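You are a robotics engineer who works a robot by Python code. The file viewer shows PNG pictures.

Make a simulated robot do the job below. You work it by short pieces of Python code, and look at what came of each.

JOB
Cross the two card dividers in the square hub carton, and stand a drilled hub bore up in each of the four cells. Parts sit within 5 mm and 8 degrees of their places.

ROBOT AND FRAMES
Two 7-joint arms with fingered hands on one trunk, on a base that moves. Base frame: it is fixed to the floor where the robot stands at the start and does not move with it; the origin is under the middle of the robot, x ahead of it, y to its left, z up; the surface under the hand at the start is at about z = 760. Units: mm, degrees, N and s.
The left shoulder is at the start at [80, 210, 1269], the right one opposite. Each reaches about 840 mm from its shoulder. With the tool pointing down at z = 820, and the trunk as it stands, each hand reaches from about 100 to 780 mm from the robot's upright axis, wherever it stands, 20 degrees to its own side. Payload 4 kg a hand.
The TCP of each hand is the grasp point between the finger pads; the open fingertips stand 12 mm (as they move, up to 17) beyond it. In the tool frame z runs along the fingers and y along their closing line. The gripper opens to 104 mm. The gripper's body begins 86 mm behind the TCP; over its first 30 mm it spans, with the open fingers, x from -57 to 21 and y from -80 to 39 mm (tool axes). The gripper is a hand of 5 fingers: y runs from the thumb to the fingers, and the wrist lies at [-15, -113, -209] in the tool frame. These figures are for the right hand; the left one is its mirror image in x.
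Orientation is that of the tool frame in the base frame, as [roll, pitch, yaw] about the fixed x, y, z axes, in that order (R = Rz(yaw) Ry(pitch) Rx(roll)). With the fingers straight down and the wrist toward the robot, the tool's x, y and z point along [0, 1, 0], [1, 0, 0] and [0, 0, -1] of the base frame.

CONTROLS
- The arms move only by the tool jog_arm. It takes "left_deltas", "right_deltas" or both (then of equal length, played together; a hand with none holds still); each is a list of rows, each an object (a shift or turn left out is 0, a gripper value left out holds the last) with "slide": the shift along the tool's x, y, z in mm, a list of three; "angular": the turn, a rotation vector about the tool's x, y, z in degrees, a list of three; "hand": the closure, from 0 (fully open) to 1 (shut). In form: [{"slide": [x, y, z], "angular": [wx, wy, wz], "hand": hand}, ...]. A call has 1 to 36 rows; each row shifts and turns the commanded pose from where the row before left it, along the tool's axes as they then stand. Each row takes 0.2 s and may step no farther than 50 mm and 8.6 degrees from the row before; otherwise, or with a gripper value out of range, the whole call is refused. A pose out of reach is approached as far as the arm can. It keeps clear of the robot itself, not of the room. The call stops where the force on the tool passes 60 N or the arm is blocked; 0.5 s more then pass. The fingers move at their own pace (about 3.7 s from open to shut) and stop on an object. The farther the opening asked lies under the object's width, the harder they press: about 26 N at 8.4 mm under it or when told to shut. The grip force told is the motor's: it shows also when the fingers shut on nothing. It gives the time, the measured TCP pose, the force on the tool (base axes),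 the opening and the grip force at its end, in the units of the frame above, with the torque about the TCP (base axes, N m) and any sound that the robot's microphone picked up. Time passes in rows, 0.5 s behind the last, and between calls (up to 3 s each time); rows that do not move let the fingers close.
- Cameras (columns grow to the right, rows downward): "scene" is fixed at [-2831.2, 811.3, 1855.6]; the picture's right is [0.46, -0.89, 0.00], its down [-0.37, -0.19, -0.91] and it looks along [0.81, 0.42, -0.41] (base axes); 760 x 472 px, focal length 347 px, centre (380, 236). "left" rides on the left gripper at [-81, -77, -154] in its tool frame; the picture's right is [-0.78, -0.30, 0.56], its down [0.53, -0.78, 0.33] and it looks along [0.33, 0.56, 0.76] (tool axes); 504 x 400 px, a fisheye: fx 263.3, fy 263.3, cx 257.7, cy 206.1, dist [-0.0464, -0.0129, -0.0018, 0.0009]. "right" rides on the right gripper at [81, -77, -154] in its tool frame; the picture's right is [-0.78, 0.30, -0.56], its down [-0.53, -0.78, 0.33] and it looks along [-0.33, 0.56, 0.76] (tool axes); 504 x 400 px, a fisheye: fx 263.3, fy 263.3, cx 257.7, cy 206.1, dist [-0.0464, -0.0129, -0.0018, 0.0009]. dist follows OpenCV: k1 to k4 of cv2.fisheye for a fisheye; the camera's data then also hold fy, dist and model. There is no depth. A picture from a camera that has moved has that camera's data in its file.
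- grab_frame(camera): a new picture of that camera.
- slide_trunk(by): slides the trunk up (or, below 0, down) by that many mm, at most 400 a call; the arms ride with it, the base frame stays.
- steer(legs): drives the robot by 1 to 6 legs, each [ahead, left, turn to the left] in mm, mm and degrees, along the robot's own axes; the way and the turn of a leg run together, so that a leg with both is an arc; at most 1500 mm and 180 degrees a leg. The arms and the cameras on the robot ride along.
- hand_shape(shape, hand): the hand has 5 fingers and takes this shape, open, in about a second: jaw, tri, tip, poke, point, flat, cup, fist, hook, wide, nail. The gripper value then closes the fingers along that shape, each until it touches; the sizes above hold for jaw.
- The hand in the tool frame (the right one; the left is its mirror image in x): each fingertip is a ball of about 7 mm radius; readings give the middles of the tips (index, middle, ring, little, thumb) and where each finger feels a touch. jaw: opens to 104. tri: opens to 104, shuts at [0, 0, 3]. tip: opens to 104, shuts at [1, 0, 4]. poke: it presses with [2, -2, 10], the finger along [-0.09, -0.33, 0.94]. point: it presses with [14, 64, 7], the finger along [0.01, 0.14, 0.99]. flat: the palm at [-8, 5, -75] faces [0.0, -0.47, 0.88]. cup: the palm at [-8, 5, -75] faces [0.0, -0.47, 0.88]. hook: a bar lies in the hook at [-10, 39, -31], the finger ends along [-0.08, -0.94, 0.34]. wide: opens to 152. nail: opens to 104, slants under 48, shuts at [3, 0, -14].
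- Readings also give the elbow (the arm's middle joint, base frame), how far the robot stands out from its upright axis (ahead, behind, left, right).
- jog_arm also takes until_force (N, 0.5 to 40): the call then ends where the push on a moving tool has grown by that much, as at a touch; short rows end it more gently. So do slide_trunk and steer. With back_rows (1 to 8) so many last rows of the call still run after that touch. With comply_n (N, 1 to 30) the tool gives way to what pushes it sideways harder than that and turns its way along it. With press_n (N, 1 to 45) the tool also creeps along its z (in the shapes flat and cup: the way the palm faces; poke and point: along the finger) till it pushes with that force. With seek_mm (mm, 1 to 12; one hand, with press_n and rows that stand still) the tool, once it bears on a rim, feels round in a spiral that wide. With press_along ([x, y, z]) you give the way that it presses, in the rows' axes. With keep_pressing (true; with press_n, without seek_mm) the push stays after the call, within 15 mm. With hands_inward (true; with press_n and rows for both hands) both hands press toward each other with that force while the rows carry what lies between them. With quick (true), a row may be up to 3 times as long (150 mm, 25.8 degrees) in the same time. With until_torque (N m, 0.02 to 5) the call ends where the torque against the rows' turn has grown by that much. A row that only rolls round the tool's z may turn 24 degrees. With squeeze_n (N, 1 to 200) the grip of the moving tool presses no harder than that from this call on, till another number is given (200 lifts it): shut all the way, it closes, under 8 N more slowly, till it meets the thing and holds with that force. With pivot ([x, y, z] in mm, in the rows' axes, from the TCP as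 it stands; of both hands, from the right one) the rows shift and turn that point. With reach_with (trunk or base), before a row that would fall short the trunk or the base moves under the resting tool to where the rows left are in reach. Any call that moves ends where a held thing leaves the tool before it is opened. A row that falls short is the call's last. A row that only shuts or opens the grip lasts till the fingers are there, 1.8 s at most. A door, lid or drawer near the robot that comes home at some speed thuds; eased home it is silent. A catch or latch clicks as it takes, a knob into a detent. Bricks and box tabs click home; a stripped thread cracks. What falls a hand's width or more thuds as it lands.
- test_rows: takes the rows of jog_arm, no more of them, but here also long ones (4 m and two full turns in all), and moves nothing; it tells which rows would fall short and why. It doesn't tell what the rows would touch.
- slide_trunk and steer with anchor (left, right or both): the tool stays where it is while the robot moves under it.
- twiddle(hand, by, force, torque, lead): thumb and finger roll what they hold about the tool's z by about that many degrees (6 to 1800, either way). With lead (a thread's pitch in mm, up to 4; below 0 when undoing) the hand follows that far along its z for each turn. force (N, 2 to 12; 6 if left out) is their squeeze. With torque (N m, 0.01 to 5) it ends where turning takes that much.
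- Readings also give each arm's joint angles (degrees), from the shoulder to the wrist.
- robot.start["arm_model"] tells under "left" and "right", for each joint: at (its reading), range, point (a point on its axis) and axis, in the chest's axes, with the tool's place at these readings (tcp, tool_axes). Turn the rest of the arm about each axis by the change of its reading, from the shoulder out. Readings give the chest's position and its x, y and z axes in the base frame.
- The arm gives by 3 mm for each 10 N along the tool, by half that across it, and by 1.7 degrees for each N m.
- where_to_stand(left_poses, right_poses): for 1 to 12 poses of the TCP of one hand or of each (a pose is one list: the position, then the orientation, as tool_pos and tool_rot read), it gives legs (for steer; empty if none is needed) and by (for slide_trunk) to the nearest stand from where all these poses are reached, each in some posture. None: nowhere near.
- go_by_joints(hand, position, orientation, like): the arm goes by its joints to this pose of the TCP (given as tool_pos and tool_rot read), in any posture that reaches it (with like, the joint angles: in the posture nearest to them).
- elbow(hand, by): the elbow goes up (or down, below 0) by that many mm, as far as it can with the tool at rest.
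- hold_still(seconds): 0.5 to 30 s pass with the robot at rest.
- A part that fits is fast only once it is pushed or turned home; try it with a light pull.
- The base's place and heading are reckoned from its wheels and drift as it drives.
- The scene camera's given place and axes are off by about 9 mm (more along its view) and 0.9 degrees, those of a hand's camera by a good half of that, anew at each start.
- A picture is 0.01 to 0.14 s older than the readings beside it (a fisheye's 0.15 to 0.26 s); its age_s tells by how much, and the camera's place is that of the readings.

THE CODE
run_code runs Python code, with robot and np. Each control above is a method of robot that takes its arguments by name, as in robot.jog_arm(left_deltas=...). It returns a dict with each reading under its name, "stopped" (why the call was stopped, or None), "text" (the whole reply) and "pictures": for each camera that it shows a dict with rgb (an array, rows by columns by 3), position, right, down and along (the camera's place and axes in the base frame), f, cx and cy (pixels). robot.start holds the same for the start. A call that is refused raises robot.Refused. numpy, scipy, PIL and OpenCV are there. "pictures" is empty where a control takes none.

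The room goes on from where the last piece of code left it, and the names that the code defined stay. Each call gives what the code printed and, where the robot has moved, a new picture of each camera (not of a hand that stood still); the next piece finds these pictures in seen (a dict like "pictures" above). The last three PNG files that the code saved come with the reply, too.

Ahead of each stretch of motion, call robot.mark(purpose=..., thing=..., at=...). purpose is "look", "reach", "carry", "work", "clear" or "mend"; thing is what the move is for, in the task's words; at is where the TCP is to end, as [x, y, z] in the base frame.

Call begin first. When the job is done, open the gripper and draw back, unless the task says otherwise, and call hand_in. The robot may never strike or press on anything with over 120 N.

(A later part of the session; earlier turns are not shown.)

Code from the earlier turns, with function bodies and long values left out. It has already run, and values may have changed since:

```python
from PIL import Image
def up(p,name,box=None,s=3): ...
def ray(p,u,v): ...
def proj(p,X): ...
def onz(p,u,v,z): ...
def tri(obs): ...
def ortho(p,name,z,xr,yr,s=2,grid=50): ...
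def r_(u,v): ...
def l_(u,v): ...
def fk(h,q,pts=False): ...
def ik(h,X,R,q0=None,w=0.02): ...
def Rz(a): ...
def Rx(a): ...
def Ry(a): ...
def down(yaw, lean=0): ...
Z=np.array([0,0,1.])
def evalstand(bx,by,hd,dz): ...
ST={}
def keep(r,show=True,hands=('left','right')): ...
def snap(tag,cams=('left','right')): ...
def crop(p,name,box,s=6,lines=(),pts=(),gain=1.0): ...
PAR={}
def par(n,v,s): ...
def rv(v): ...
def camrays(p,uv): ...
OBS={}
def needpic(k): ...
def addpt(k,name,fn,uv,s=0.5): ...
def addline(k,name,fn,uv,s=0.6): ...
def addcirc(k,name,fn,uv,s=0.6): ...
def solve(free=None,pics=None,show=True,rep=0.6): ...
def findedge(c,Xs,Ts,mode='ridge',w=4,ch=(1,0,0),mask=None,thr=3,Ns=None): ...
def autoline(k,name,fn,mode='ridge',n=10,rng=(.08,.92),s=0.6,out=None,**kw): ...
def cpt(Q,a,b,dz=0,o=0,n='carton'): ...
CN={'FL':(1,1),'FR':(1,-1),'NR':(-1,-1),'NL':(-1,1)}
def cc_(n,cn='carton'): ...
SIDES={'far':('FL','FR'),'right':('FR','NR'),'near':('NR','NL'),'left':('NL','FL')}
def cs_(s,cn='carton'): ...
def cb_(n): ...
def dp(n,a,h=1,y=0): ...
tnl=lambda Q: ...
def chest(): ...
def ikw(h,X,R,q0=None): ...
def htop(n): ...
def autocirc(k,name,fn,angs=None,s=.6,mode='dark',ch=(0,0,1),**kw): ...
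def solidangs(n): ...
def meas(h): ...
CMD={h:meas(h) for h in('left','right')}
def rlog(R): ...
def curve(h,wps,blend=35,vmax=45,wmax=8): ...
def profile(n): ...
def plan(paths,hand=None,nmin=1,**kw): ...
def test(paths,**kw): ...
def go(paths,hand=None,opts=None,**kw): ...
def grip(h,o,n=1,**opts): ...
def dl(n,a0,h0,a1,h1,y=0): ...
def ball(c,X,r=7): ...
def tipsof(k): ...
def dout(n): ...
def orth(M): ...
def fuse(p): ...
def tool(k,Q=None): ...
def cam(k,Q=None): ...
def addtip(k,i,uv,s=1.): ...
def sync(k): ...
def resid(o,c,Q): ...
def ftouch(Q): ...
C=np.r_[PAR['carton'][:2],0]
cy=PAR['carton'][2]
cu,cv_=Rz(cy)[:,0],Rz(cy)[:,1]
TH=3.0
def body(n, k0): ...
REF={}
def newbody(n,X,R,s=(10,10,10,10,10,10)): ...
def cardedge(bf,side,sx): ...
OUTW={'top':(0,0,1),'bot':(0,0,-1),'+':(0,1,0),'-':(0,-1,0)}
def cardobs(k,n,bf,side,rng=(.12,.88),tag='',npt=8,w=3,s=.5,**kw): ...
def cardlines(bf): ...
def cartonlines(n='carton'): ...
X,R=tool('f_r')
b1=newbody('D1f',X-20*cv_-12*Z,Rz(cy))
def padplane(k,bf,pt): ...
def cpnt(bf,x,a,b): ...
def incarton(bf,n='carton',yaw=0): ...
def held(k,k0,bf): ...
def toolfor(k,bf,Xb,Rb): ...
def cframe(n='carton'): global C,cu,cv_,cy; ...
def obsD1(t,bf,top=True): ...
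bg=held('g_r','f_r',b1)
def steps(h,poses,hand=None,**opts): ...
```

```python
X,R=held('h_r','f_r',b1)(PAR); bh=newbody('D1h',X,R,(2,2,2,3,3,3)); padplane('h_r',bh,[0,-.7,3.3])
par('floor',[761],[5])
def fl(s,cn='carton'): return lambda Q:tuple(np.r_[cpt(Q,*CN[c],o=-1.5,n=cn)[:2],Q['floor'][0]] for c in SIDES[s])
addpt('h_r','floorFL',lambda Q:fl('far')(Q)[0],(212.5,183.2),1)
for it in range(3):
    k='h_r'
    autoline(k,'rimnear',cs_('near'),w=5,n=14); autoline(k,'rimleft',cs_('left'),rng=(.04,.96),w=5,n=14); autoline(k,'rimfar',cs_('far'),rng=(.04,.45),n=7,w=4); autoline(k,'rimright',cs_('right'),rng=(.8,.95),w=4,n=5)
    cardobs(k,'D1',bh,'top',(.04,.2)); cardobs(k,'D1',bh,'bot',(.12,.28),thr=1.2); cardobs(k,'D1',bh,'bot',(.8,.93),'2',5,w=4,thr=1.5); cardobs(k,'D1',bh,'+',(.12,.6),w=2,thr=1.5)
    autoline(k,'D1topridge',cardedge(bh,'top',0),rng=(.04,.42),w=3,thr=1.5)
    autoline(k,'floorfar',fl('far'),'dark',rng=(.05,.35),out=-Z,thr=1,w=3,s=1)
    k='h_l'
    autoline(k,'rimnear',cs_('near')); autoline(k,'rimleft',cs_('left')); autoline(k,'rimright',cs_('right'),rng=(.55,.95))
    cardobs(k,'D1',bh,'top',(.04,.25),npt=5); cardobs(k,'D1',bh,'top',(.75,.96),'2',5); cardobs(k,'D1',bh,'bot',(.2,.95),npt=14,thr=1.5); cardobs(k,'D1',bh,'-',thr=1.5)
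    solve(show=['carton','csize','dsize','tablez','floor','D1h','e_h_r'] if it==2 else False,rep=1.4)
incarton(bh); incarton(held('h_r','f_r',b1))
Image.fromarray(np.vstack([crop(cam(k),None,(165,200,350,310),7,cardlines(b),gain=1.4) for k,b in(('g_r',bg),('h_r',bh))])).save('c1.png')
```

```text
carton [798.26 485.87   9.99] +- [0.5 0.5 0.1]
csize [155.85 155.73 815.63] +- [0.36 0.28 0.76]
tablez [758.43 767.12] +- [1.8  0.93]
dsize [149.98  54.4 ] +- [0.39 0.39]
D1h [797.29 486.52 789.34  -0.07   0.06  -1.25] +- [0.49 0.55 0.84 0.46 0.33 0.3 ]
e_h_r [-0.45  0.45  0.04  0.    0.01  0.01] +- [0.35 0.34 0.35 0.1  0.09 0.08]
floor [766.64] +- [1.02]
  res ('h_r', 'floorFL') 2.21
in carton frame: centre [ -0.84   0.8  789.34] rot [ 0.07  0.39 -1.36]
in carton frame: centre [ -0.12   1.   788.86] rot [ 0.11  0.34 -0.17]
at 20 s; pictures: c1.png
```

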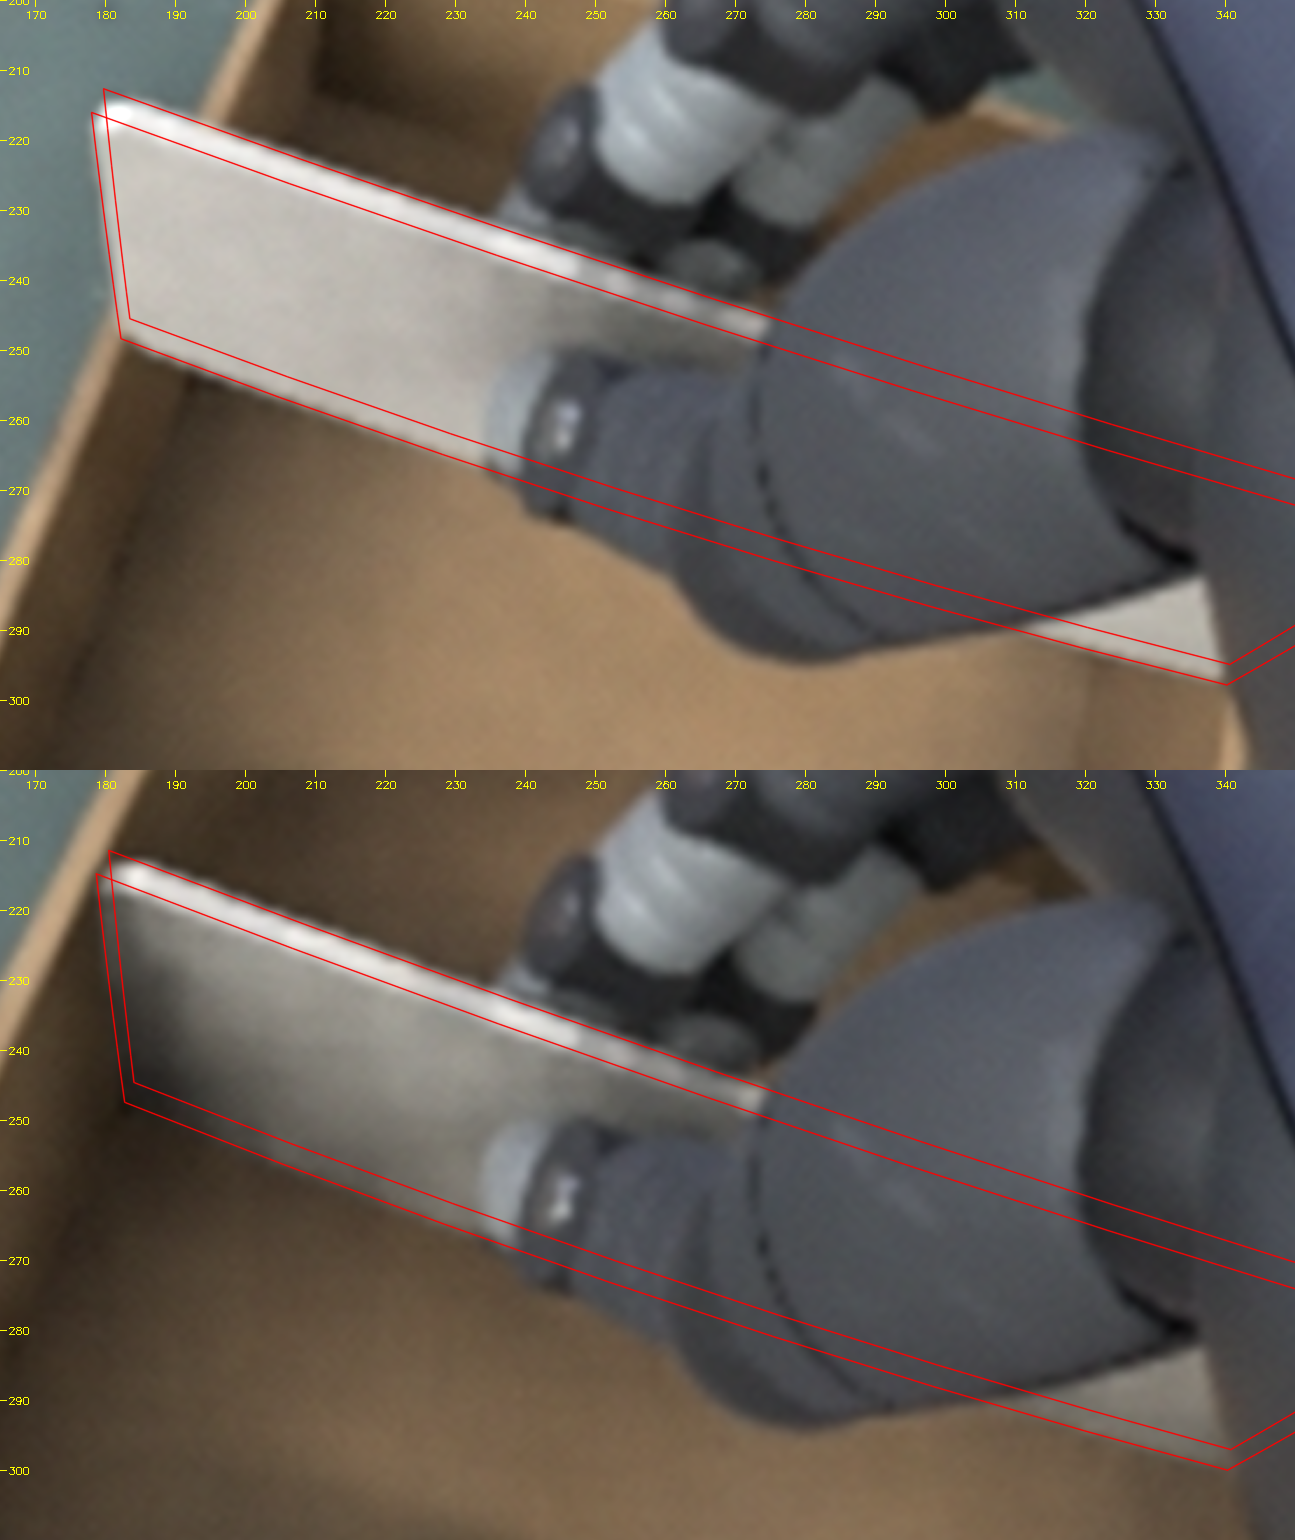

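```python
print(ST['text'])
sync('h_r'); X,R=CMD['right']
robot.mark(purpose='clear',thing='first card divider',at=(X+60*Z).tolist())
r=steps('right',[(X+dz*Z,R) for dz in(0.8,2,5,6.5,6.5)],hand={1:13}); print(r['right_fingertips'])
snap('i')
crop(cam('i_r'),'c1.png',(110,150,380,400),4,cardlines(bh))
crop(cam('i_l'),'c2.png',(250,0,400,150),7)
```

```text
t: 20.4
left_tool_pos: [508.6, 589.9, 911.9]
left_tool_rot: [-179.9, 0.1, 100.2]
left_contact_force: [0.0, -0.1, 0.4]
left_moment: [0.01, 0.0, 0.03]
left_opening: 103.8
left_gripper_force: 0.1
left_shape: jaw
left_fingertips: [[-6.5, 57.9, 3.0], [11.0, 59.0, 4.5], [27.6, 59.4, -0.4], [43.1, 56.5, -18.5], [0.3, -59.2, 2.2]]
left_joint angles: [35.0, 23.1, -2.3, 126.0, 22.0, -114.9, -17.1]
left_elbow: [287.6, 489.8, 854.9]
right_tool_pos: [794.9, 505.7, 801.7]
right_tool_rot: [178.1, -24.7, 98.8]
right_contact_force: [-1.0, 0.1, 1.1]
right_moment: [0.01, 0.0, 0.01]
right_opening: 0.3
right_gripper_force: 8.3
right_shape: tri
right_fingertips: [[7.6, 5.9, 3.6], [-8.9, 6.0, 2.5], [-25.3, -5.0, -66.0], [-36.5, -5.8, -70.5], [0.3, -7.9, 2.9]]
right_touch: [[8.2, 1.0, 4.2], [-7.7, 0.5, 3.2], -, -, [0.9, -2.1, 3.2]]
right_joint angles: [-36.7, 59.5, 11.5, 29.5, -14.9, -43.5, 43.4]
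right_elbow: [457.8, 190.2, 971.0]
right joints allow a turn about the tool's z of: [20.0, -50.0]
trunk travel left (down, up): [-514.0, 326.0]
robot x, y, heading: [180.0, 199.6, 10.1]
stands out: [707.0, 270.0, 387.0, 299.0]
chest position: [181.0, 203.4, 1139.7]
chest axes: [[0.9842, 0.1771, -0.0024], [-0.1771, 0.9842, -0.0012], [0.0021, 0.0016, 1.0]]
t 21.8 stopped None
  right [793.7, 506.8, 805.5] [178.1, -24.6, 98.8] F [0.0, -0.5, -0.2] M [0.04, 0.03, -0.06] open 13.7 0.0 q [-36.9, 59.5, 11.5, 30.7, -14.8, -44.7, 43.1]
   right joints allow a turn about the tool's z of [30.0, -60.0]
  off [-1.03 -0.14 -1.68] [-0.11 -0.01 -0.14]
[[7.8, 12.1, 5.0], [-9.1, 14.0, 4.2], [-25.5, -5.9, -58.4], [-37.4, -9.2, -62.4], [0.1, -15.3, 3.1]]
at 22 s; pictures: scene, right, c1.png, c2.png
```

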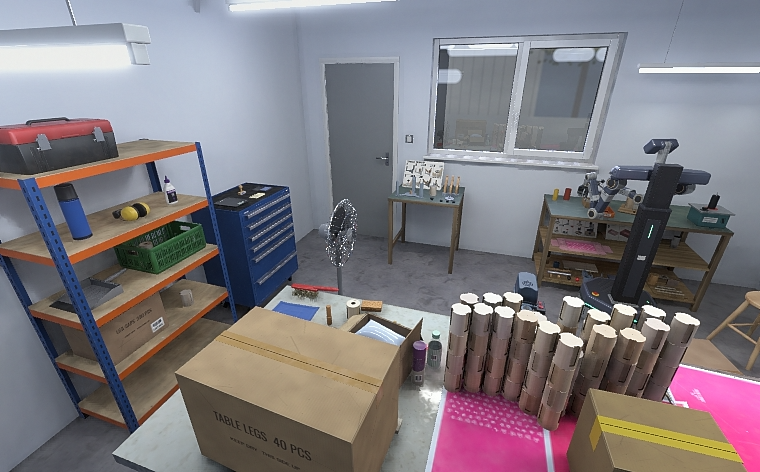

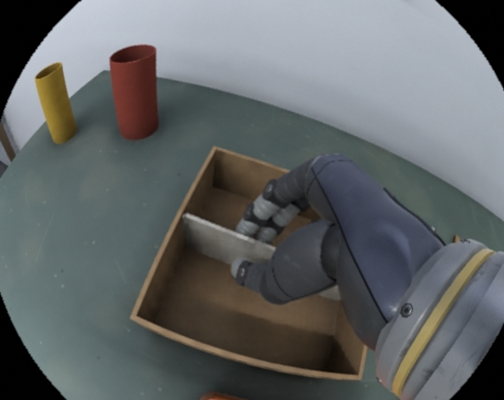

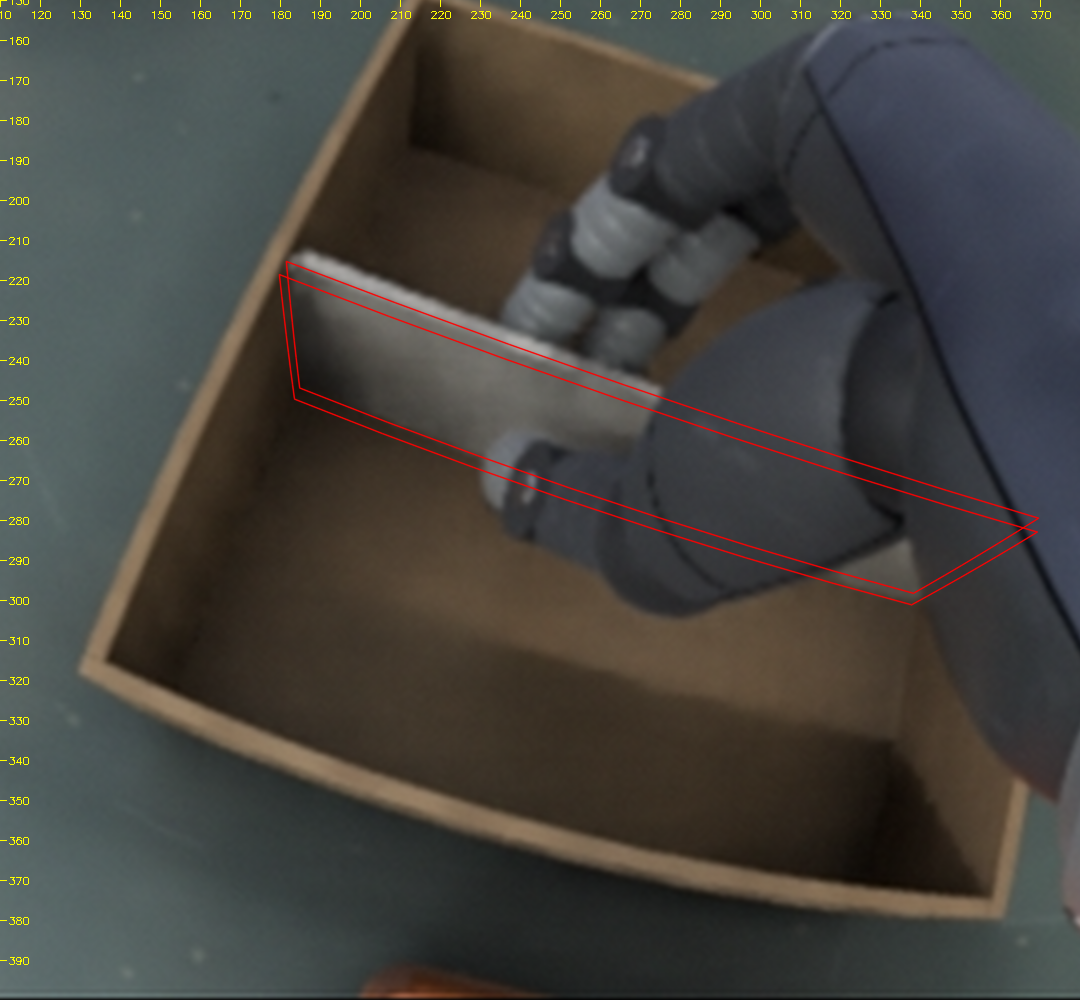

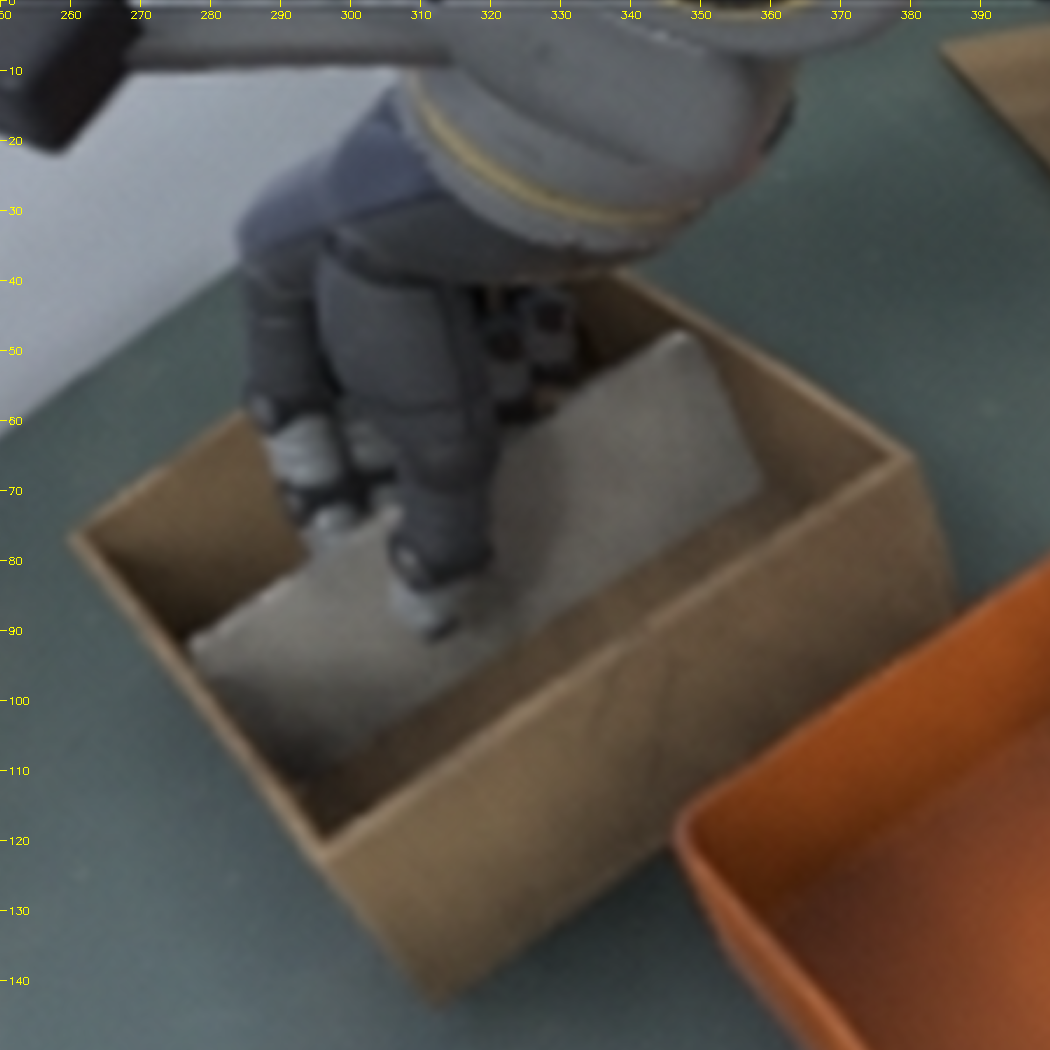

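```python
snap('j')
X,R=bh(PAR); bj=newbody('D1j',X+1*cu,R@Rz(-1),(3,3,3,3,4,4))
def obsIn(t,bf):
    k=t+'_r'
    autoline(k,'rimnear',cs_('near'),w=5,n=14); autoline(k,'rimleft',cs_('left'),rng=(.04,.96),w=5,n=14); autoline(k,'rimfar',cs_('far'),rng=(.04,.4),n=7,w=4); autoline(k,'rimright',cs_('right'),rng=(.8,.95),w=4,n=5)
    cardobs(k,'D1',bf,'top',(.04,.2)); cardobs(k,'D1',bf,'bot',(.12,.28),thr=1.,ch=(-.4,0,1)); cardobs(k,'D1',bf,'bot',(.83,.95),'2',5,w=4,thr=1.,ch=(-.4,0,1)); cardobs(k,'D1',bf,'+',(.12,.6),w=2,thr=1.5)
    autoline(k,'D1topridge',cardedge(bf,'top',0),rng=(.04,.42),w=3,thr=1.5)
    k=t+'_l'
    autoline(k,'rimnear',cs_('near')); autoline(k,'rimleft',cs_('left')); autoline(k,'rimright',cs_('right'),rng=(.55,.95))
    cardobs(k,'D1',bf,'top',(.04,.2),npt=5); cardobs(k,'D1',bf,'top',(.75,.96),'2',5); cardobs(k,'D1',bf,'bot',(.2,.95),npt=14,thr=1.,ch=(-.4,0,1)); cardobs(k,'D1',bf,'-',thr=1.5)
for key in [('h_r','floorFL'),('h_r','floorfar')]: OBS.pop(key,None)
for it in range(3):
    obsIn('j',bj); obsIn('h',bh); solve(['D1j','D1h','e_j_r','e_j_l','e_h_r','e_h_l'],['j_r','j_l','h_r','h_l'],show=it==2,rep=1)
incarton(bh); incarton(bj)
B,Rb=bj(PAR); print([Rb.T@(t-B) for t in tipsof('j_r')])
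Image.fromarray(np.vstack([crop(cam(k),None,(165,200,350,310),7,cardlines(b),gain=1.4) for k,b in(('j_r',bj),)]+[crop(cam('j_r'),None,(165,200,350,310),7,gain=1.4)])).save('c1.png')
Image.fromarray(np.hstack([crop(cam(k),None,(265,35,370,125),7,cardlines(bh),gain=1.4) for k in('h_l','j_l')])).save('c2.png')
```

```text
D1j [799.78 486.18 788.55  -0.11  -0.13  -0.2 ] +- [0.31 0.27 0.54 0.43 0.25 0.28]
D1h [797.38 486.53 789.26  -0.05   0.14  -1.25] +- [0.27 0.25 0.46 0.43 0.23 0.27]
in carton frame: centre [ -0.75   0.8  789.26] rot [ 0.1   0.48 -1.36]
in carton frame: centre [  1.55   0.04 788.55] rot [-0.05  0.26 -2.56]
[array([ 9.14, 30.59, 16.71]), array([11.45, 14.93, 10.45]), array([ -9.63, -26.4 ,  59.75]), array([-12.73, -38.93,  58.3 ]), array([-18.09,  22.45,  14.28])]
at 22 s; pictures: c1.png, c2.png
```

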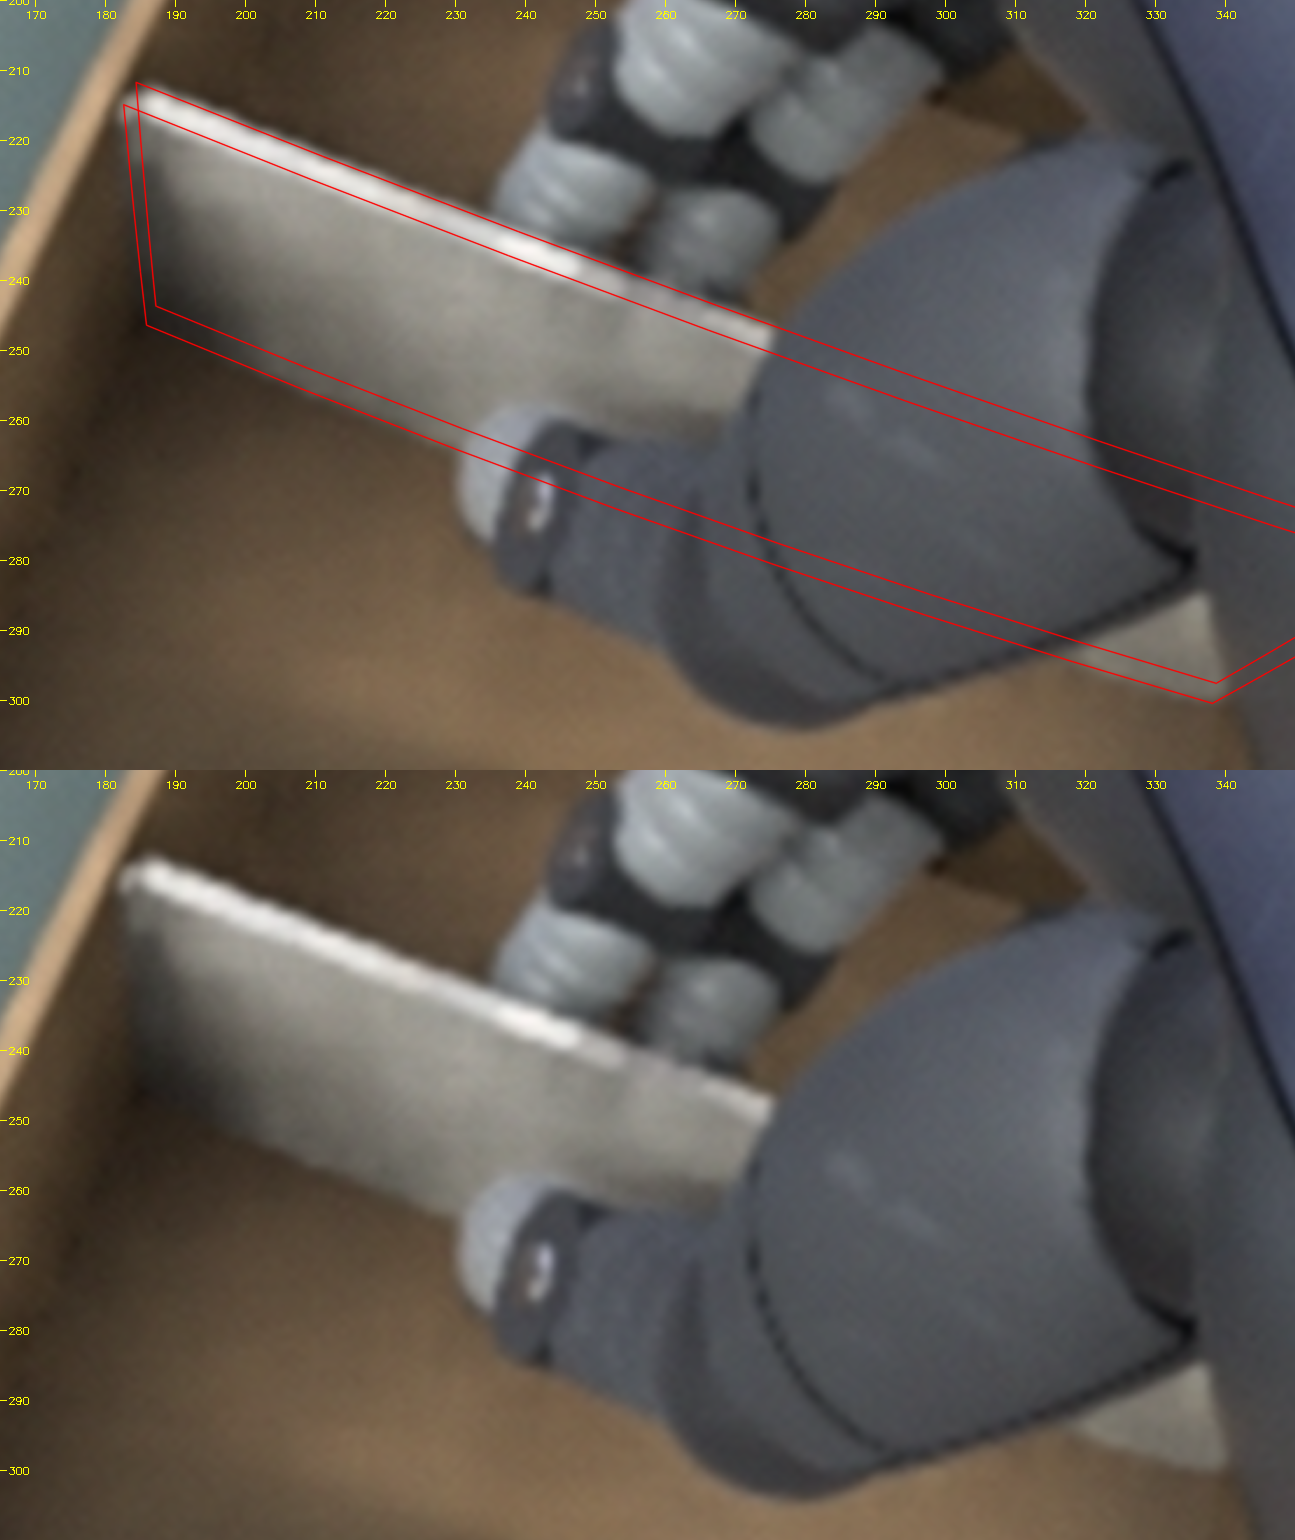

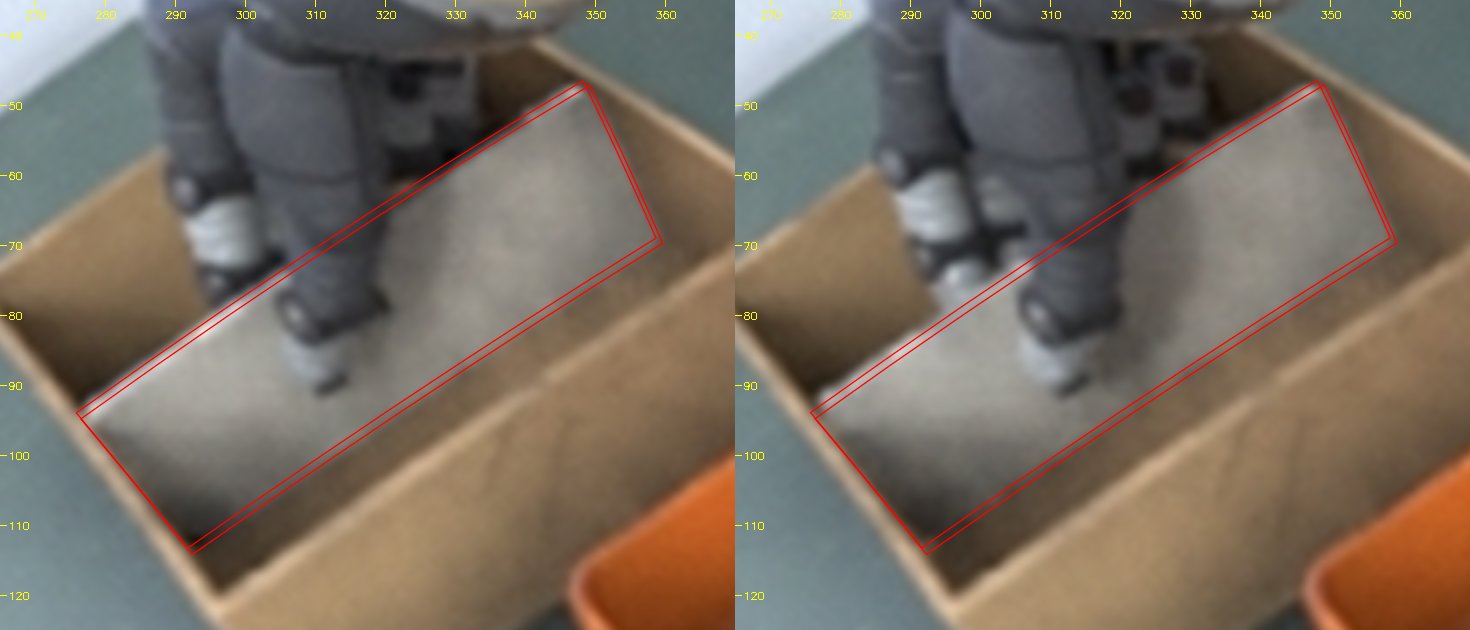

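```python
sync('j_r'); X,R=CMD['right']
d=PAR['d2']; top=PAR['tablez'][1]+PAR['dsize'][1]
G2=np.r_[d[:2],top-13]+44*Rz(d[2])[:,1]; RG2=down(d[2],0); print(G2)
r=steps('right',[(X+2.5*cu+2*Z,R),(X+4*cu+9*Z,R),(X+4*cu+24*Z,R),(X+4*cu+45*Z,R)],hand={1:22}); snap('k')
robot.mark(purpose='reach',thing='second card divider',at=G2.tolist())
r=go({'right':[(X+85*Z-50*cv_,R),(G2+85*Z+[-15,50,0],down(d[2]+3,3)),(G2+35*Z,RG2)]},vmax=42); snap('l')
crop(cam('k_r'),'c1.png',(110,150,380,400),4,cardlines(bj))
crop(cam('l_l'),'c2.png',(250,0,400,150),6)
crop(cam('l_r'),'c3.png',(130,100,400,380),4,[dout('d2')])
```

```text
[800.52 149.57 808.53]
t 23.0 stopped None
  right [797.0, 507.0, 851.7] [178.0, -24.6, 99.0] F [-0.2, 0.3, 0.4] M [0.02, -0.05, 0.01] open 22.1 0.1 q [-36.9, 61.8, 11.5, 35.0, -14.0, -51.2, 41.5]
   right joints allow a turn about the tool's z of [30.0, -60.0]
  off [-1.19 -0.61  0.58] [-0.02 -0.12  0.01]
t 26.3 stopped None
  right [799.6, 148.7, 841.9] [179.8, -0.1, 77.1] F [0.4, -0.6, 0.4] M [0.0, 0.03, 0.01] open 21.8 0.0 q [-20.3, 38.1, 14.0, 82.0, -26.0, -85.1, 23.9]
   right joints allow a turn about the tool's z of [100.0, -140.0]
  off right [-0.92 -0.87 -1.63] [ 0.05 -0.22 -0.01]
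at 26 s; pictures: scene, right, c1.png, c2.png, c3.png
```

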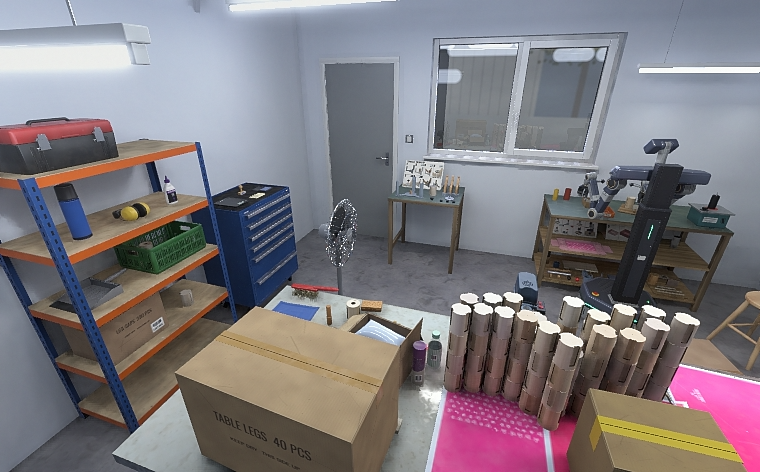

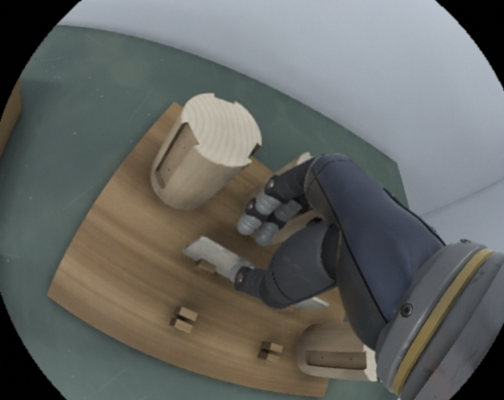

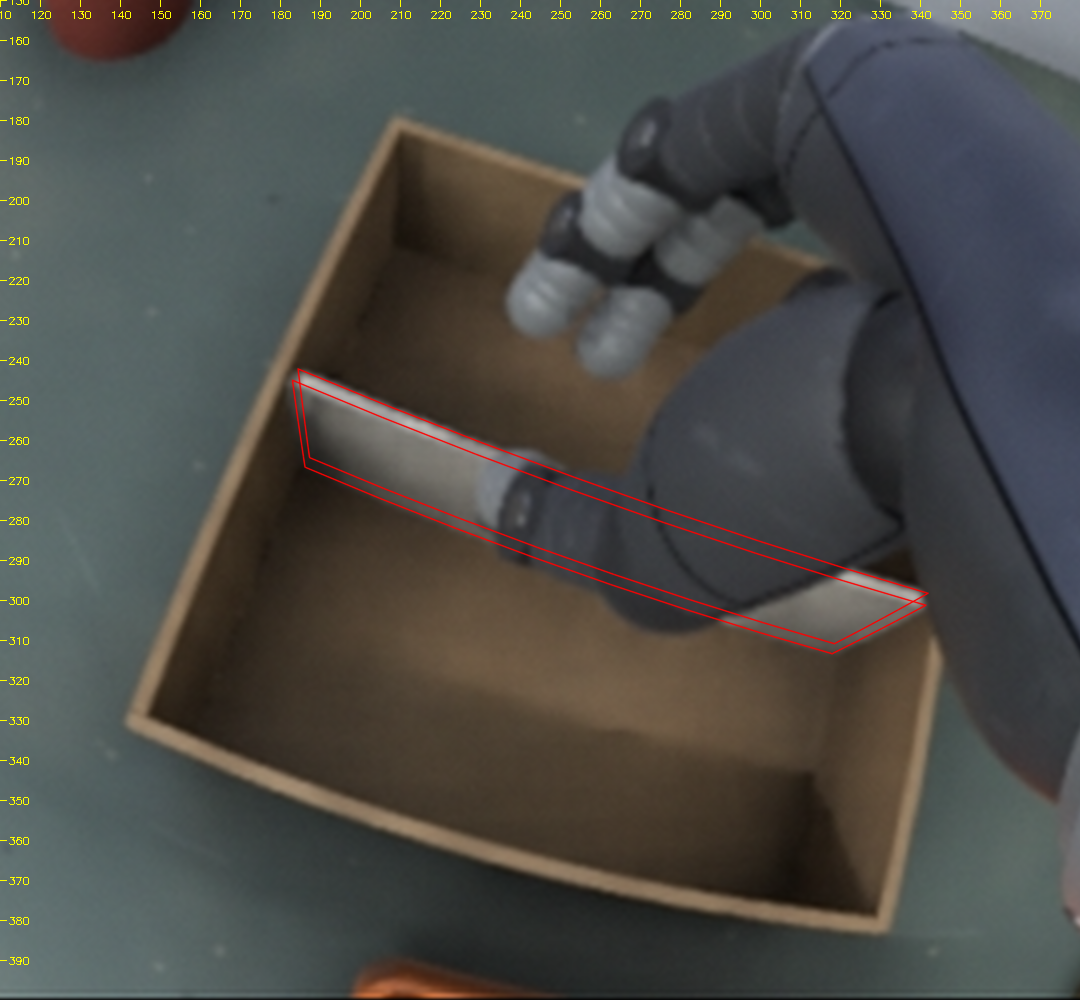

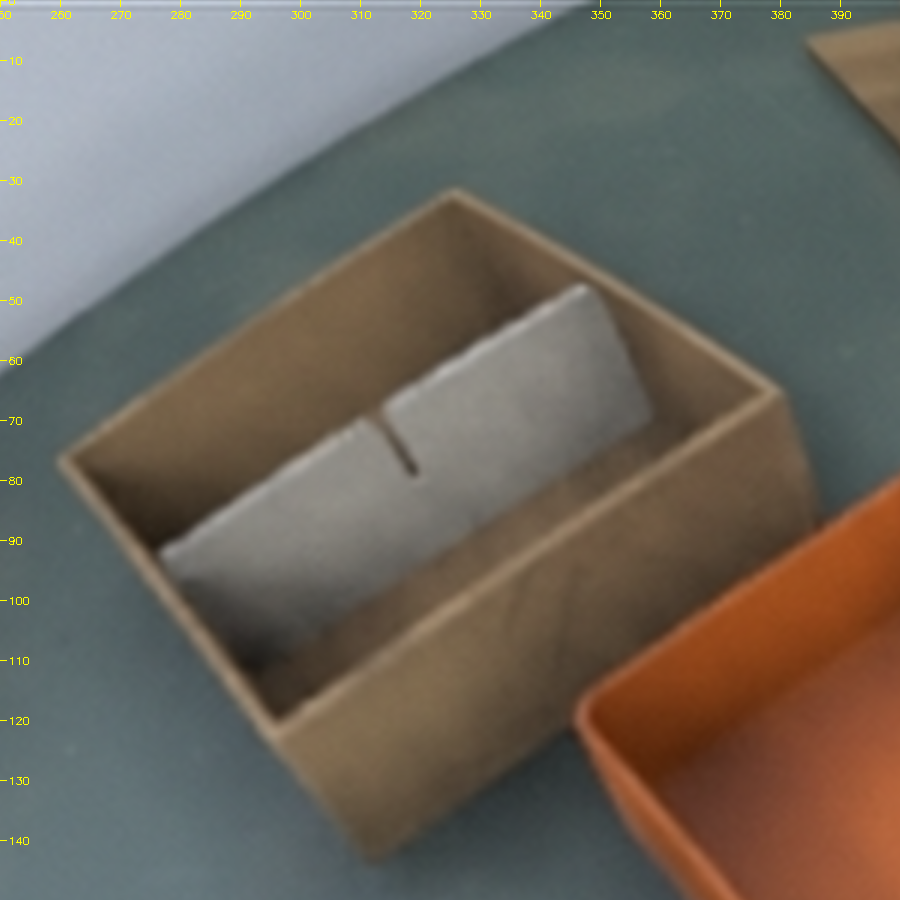

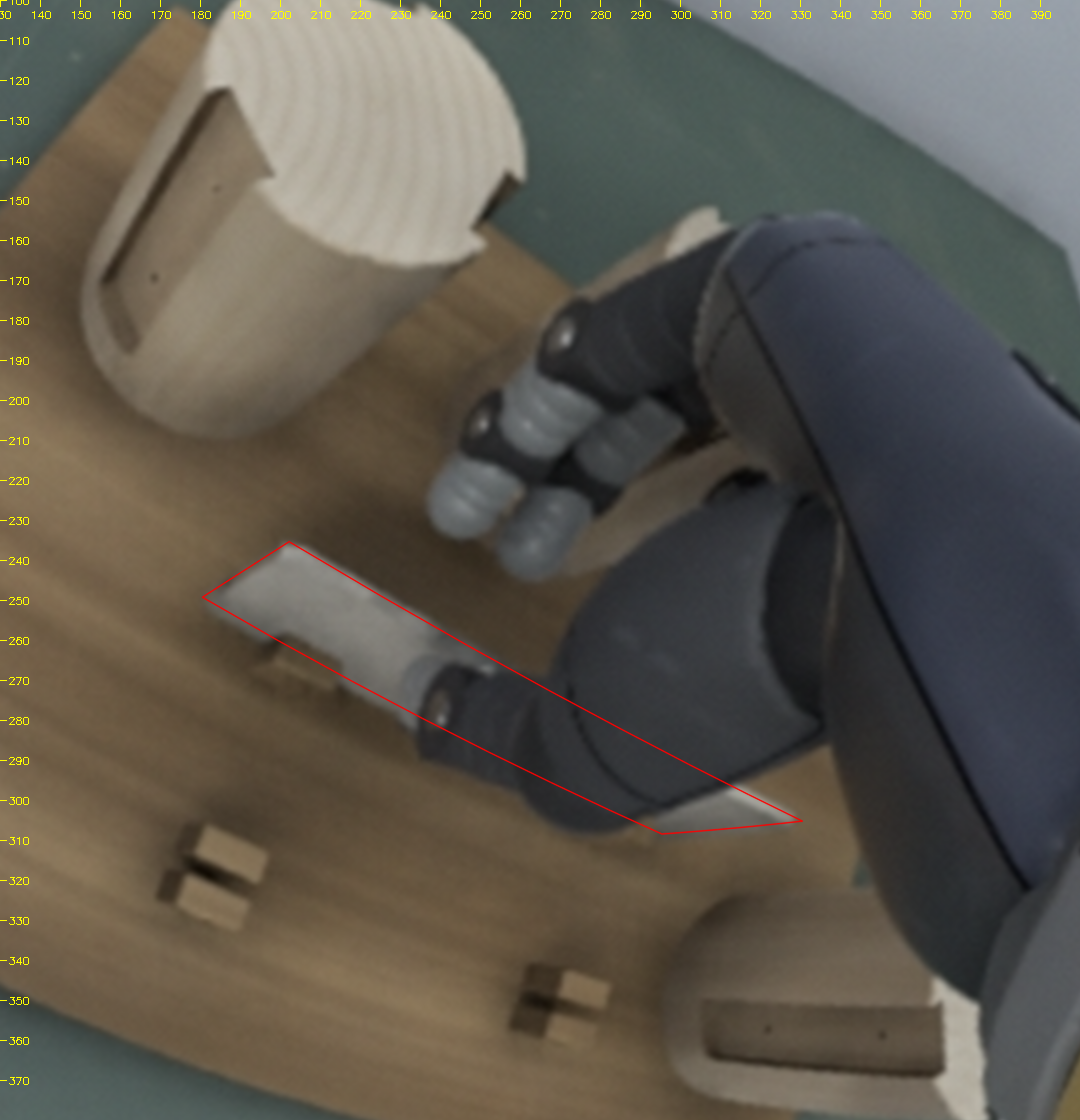

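```python
k='l_r'
for it in range(2):
    autocirc(k,'topA',htop('A'),solidangs('A'),w=4); autoline(k,'d2top',dl('d2',1,1,.6,1),w=3,thr=1.5); autoline(k,'d2top2',dl('d2',-1,1,-.6,1),w=3,thr=1.5,n=5)
    kk='k_r'
    autoline(kk,'rimnear',cs_('near'),w=4,n=14); autoline(kk,'rimleft',cs_('left'),rng=(.04,.96),w=4,n=14); autoline(kk,'rimfar',cs_('far'),rng=(.04,.3),n=7,w=4); autoline(kk,'rimright',cs_('right'),rng=(.65,.95),w=4,n=7)
    autoline(kk,'D1topridge',cardedge(bj,'top',0),rng=(.04,.24),w=3,thr=1.5); autoline(kk,'D1topridge2',cardedge(bj,'top',0),rng=(.87,.97),w=3,thr=1.5,n=5); cardobs(kk,'D1',bj,'-',thr=1.5,w=2); cardobs(kk,'D1',bj,'bot',(.83,.95),'2',5,w=3,thr=1.,ch=(-.4,0,1))
    solve(show=['cam_left','cam_right','carton','d2','hA','D1j'] if it else False,rep=1.4)
incarton(bj)
sync('l_r'); d=PAR['d2']; G2=np.r_[d[:2],top-13]+44*Rz(d[2])[:,1]; RG2=down(d[2],0)
r=go({'right':[(G2,RG2)]},{'right':16},nmin=4)
if not r['stopped'] and 'right_touch' not in r:
    r=grip('right',0,squeeze_n=14)
snap('m',['right']); crop(cam('m_r'),'c3.png',(130,100,400,380),3,[dout('d2')])
```

```text
cam_left [-3.57 -1.45 -5.85  0.25 -0.11  0.74] +- [1.26 0.84 1.11 0.13 0.13 0.14]
cam_right [-4.62 -2.4  -4.44 -0.17 -0.01  0.49] +- [0.5  0.46 0.61 0.09 0.07 0.08]
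carton [798.04 485.9   10.02] +- [0.45 0.46 0.09]
d2 [790.38 106.88 -12.93] +- [0.62 0.83 0.18]
hA [880.52 196.  ] +- [0.65 0.55]
D1j [799.64 486.29 788.66  -0.05  -0.15  -0.14] +- [0.47 0.51 0.85 0.38 0.27 0.22]
  res ('c_r', 'tip1') 1.42
in carton frame: centre [  1.64   0.1  788.66] rot [ 0.01  0.24 -2.54]
t 27.5 stopped None
  right [800.1, 149.7, 807.5] [179.9, -0.1, 77.1] F [0.0, 0.6, -0.1] M [-0.01, 0.0, -0.01] open 15.9 0.0 q [-20.4, 34.7, 14.2, 79.6, -25.6, -79.8, 26.3]
   right joints allow a turn about the tool's z of [90.0, -140.0]
  off right [-0.13 -0.07 -1.03] [ 0.08 -0.12  0.03]
t 28.7 stopped None
  right [800.3, 149.8, 807.8] [179.8, -0.1, 77.1] F [-0.2, -0.3, 0.7] M [0.03, 0.01, 0.0] open 0.1 13.7 q [-20.4, 34.7, 14.2, 79.6, -25.6, -79.8, 26.3]
   left_mean force [0.11, -0.07, -0.26]
   right_mean force [0.28, 0.1, 0.11]
   right_touch [[8.2, -0.7, 5.2], [-8.6, 0.5, 4.2], None, None, [-0.3, -2.0, 3.2]]
   right joints allow a turn about the tool's z of [90.0, -140.0]
  tips [[8.1, 5.4, 4.8], [-9.1, 6.6, 4.0], [-25.6, -7.4, -57.5], [-36.3, -7.8, -64.7], [0.4, -8.3, 3.0]]
at 29 s; pictures: scene, right, c3.png
```

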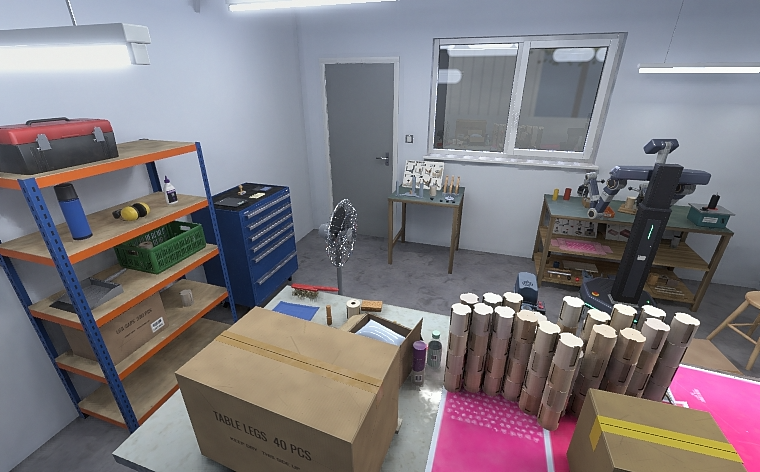

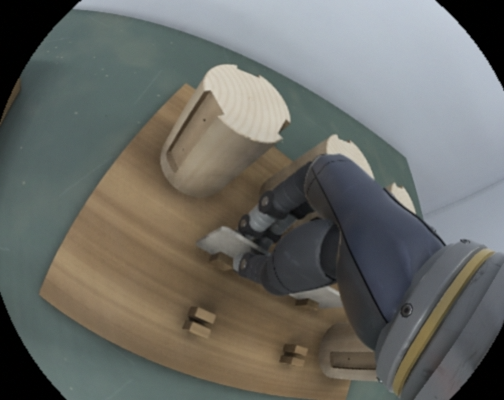

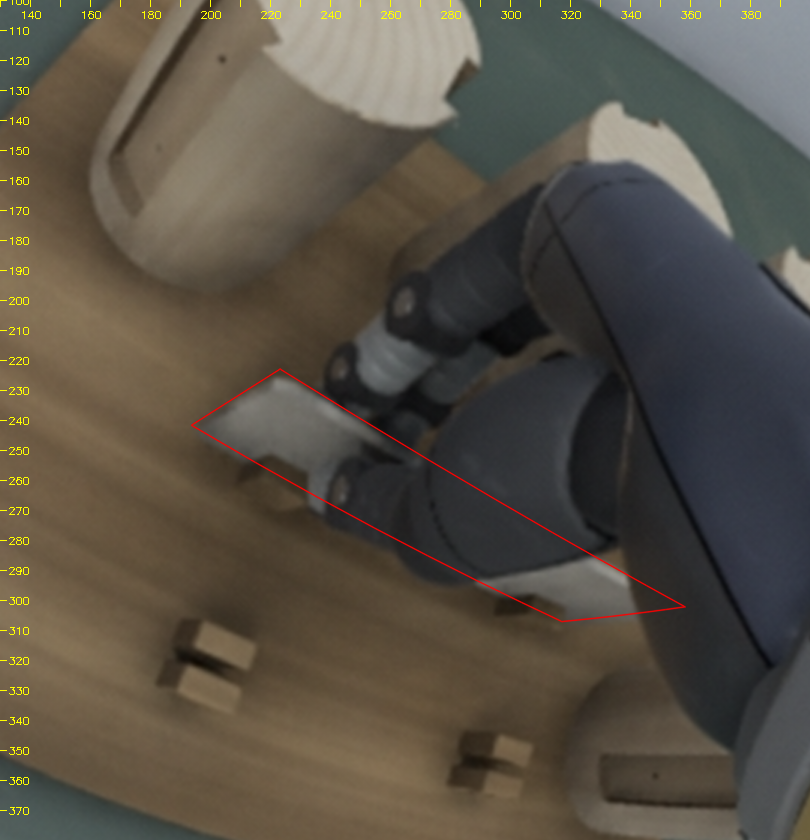

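```python
HD=10.1; BO=np.array([180,199.6,0]); fw,lf=Rz(HD)[:,0],Rz(HD)[:,1]
cframe()
RCF=np.array([-cv_,-cu,-Z]).T   # flipped card in the carton
RL_card=RCF.T@down(cy-90,20); XL_card=np.array([0.7,23,-13.2])
X0,R0_=CMD['right']
HOX=BO+560*fw-10*lf+985*Z; HOR=down(HD,80)
Rc=HOR@RG2.T@Rz(PAR['d2'][2]); Xc=HOX+Rc@[-.7,-44,-13.2]
RL=Rc@RL_card; XL=Xc+Rc@XL_card-55*Rc[:,2]
XL0,RL0=CMD['left']
pth={'right':[(X0+60*Z,R0_),(X0+115*Z+[-12,25,0],down(-8,12)),(HOX,HOR)],'left':[(XL,RL)]}
ps=test(pth,blend=25)
for h in pth:
    q=None
    for X,R in ps[h][::3]+ps[h][-1:]:
        q,e=ikw(h,X,R,q); o,A=chest(); print(h,X,q.round(),round(e,1),fk(h,q,True)[2][3]+[0,0,o[2]])
```

```text
14 rows: every row is in reach
left fingertips at the last pose, as now bent (base frame): [[777.0, 368.0, 956.0], [778.0, 370.0, 939.0], [778.0, 377.0, 923.0], [771.0, 398.0, 911.0], [662.0, 350.0, 950.0]]
right fingertips at the last pose, as now bent (base frame): [[736.0, 295.0, 992.0], [738.0, 291.0, 975.0], [736.0, 227.0, 970.0], [737.0, 218.0, 959.0], [724.0, 289.0, 984.0]]
right [800.23 149.77 808.53] [-20.  35.  14.  79. -26. -80.  26.] 0.0 [ 222.46 -151.89  884.21]
right [792.42 166.03 904.31] [-20.  43.  16.  88. -19. -92.  20.] 0.0 [ 253.3  -140.74  907.45]
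right [774.25 203.46 939.11] [-21.  42.  25.  95.   0. -92.  20.] 0.0 [ 248.77 -135.27  905.79]
right [756.73 239.42 958.64] [-24.  38.  35.  96.  21. -88.  22.] 0.0 [ 229.75 -130.48  894.49]
right [739.21 275.37 978.17] [-29.  33.  44.  93.  43. -80.  20.] 0.0 [ 203.   -123.95  881.88]
right [733.08 287.96 985.  ] [-32.  32.  47.  91.  51. -77.  19.] 0.0 [ 193.26 -121.12  878.31]
left [508.  590.  913.3] [  49.   24.  -18.  125.   27. -112.  -12.] 0.0 [141.69 292.59 859.4 ]
left [550.16 544.84 920.65] [  43.   27.  -15.  119.   37. -110.    2.] 0.0 [159.94 292.09 864.08]
left [600.76 490.65 929.46] [  36.   26.  -12.  111.   48. -101.   13.] 0.0 [168.11 279.59 863.18]
left [651.35 436.45 938.28] [ 29.  24. -10. 102.  57. -87.  20.] 0.0 [167.8  262.48 859.28]
left [701.95 382.26 947.1 ] [ 20.  23.  -9.  91.  69. -71.  21.] 0.0 [168.3  245.48 856.74]
left [719.66 363.29 950.18] [ 16.  23.  -9.  86.  75. -65.  19.] 0.0 [170.77 239.68 856.86]
at 29 s; pictures: scene
```

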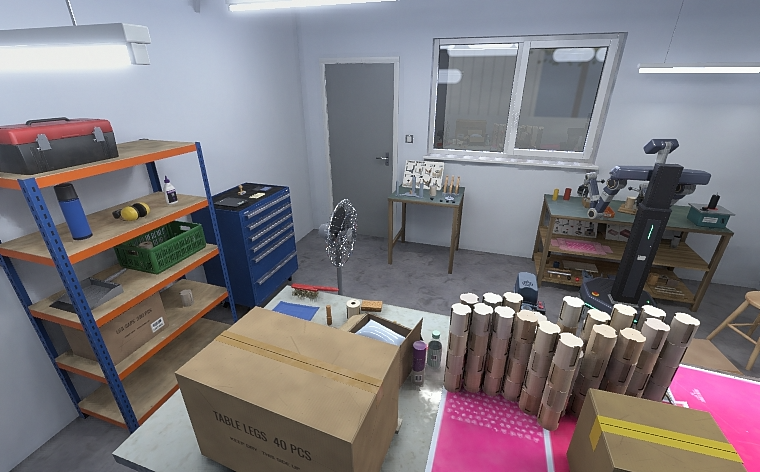

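```python
robot.mark(purpose='carry',thing='second card divider',at=HOX.tolist())
r=keep(robot.hand_shape(shape='tri',hand='left'),hands=['left'])
r=go(pth,{'left':24},blend=25); snap('n'); print(r['left_elbow'],r['right_elbow'],r['left_fingertips'])
b2=newbody('D2n',Xc,Rc,(5,5,5,5,5,5))
crop(cam('n_r'),'c1.png',(60,120,360,400),4,cardlines(b2))
crop(cam('n_l'),'c2.png',(150,120,450,400),4,cardlines(b2))
```

```text
t 29.6 stopped None
  left [508.8, 589.5, 912.0] [-179.9, 0.1, 100.2] F [0.1, -0.1, 0.4] M [0.0, 0.05, 0.02] open 102.2 0.0 q [35.0, 23.2, -2.3, 126.0, 22.0, -115.0, -17.1]
   right_touch [[7.5, 0.1, 5.4], [-9.2, 0.2, 3.0], None, None, [0.3, -3.8, 2.8]]
t 33.6 stopped None
  right [732.1, 287.3, 983.8] [179.9, -80.4, 100.2] F [1.6, 0.8, -0.3] M [0.0, -0.01, -0.04] open 0.1 14.2 q [-33.6, 31.9, 49.2, 91.9, 51.0, -77.8, 18.5]
  left [719.8, 361.6, 949.4] [-179.7, 79.9, 100.3] F [0.1, 0.4, 0.3] M [-0.03, 0.0, 0.0] open 23.2 0.2 q [2.7, 22.3, 9.1, 87.4, 69.6, -69.7, 18.0]
   right_touch [[7.1, 0.1, 3.6], [-8.7, 1.5, 3.0], None, None, [-0.6, -3.3, 3.2]]
   left joints allow a turn about the tool's z of [100.0, -150.0]
   right joints allow a turn about the tool's z of [70.0, -110.0]
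  off right [-0.98 -0.66 -1.2 ] [0.4  0.05 0.  ]
  off left [ 0.14 -1.69 -0.78] [ 0.09  0.07 -0.1 ]
[314.3, 439.6, 854.1] [388.4, 121.9, 876.6] [[-8.9, 19.1, 3.5], [9.0, 19.8, 4.6], [24.6, -6.8, -55.4], [36.4, -7.8, -62.2], [-0.5, -20.1, 3.0]]
at 34 s; pictures: scene, right, left, c1.png, c2.png
```

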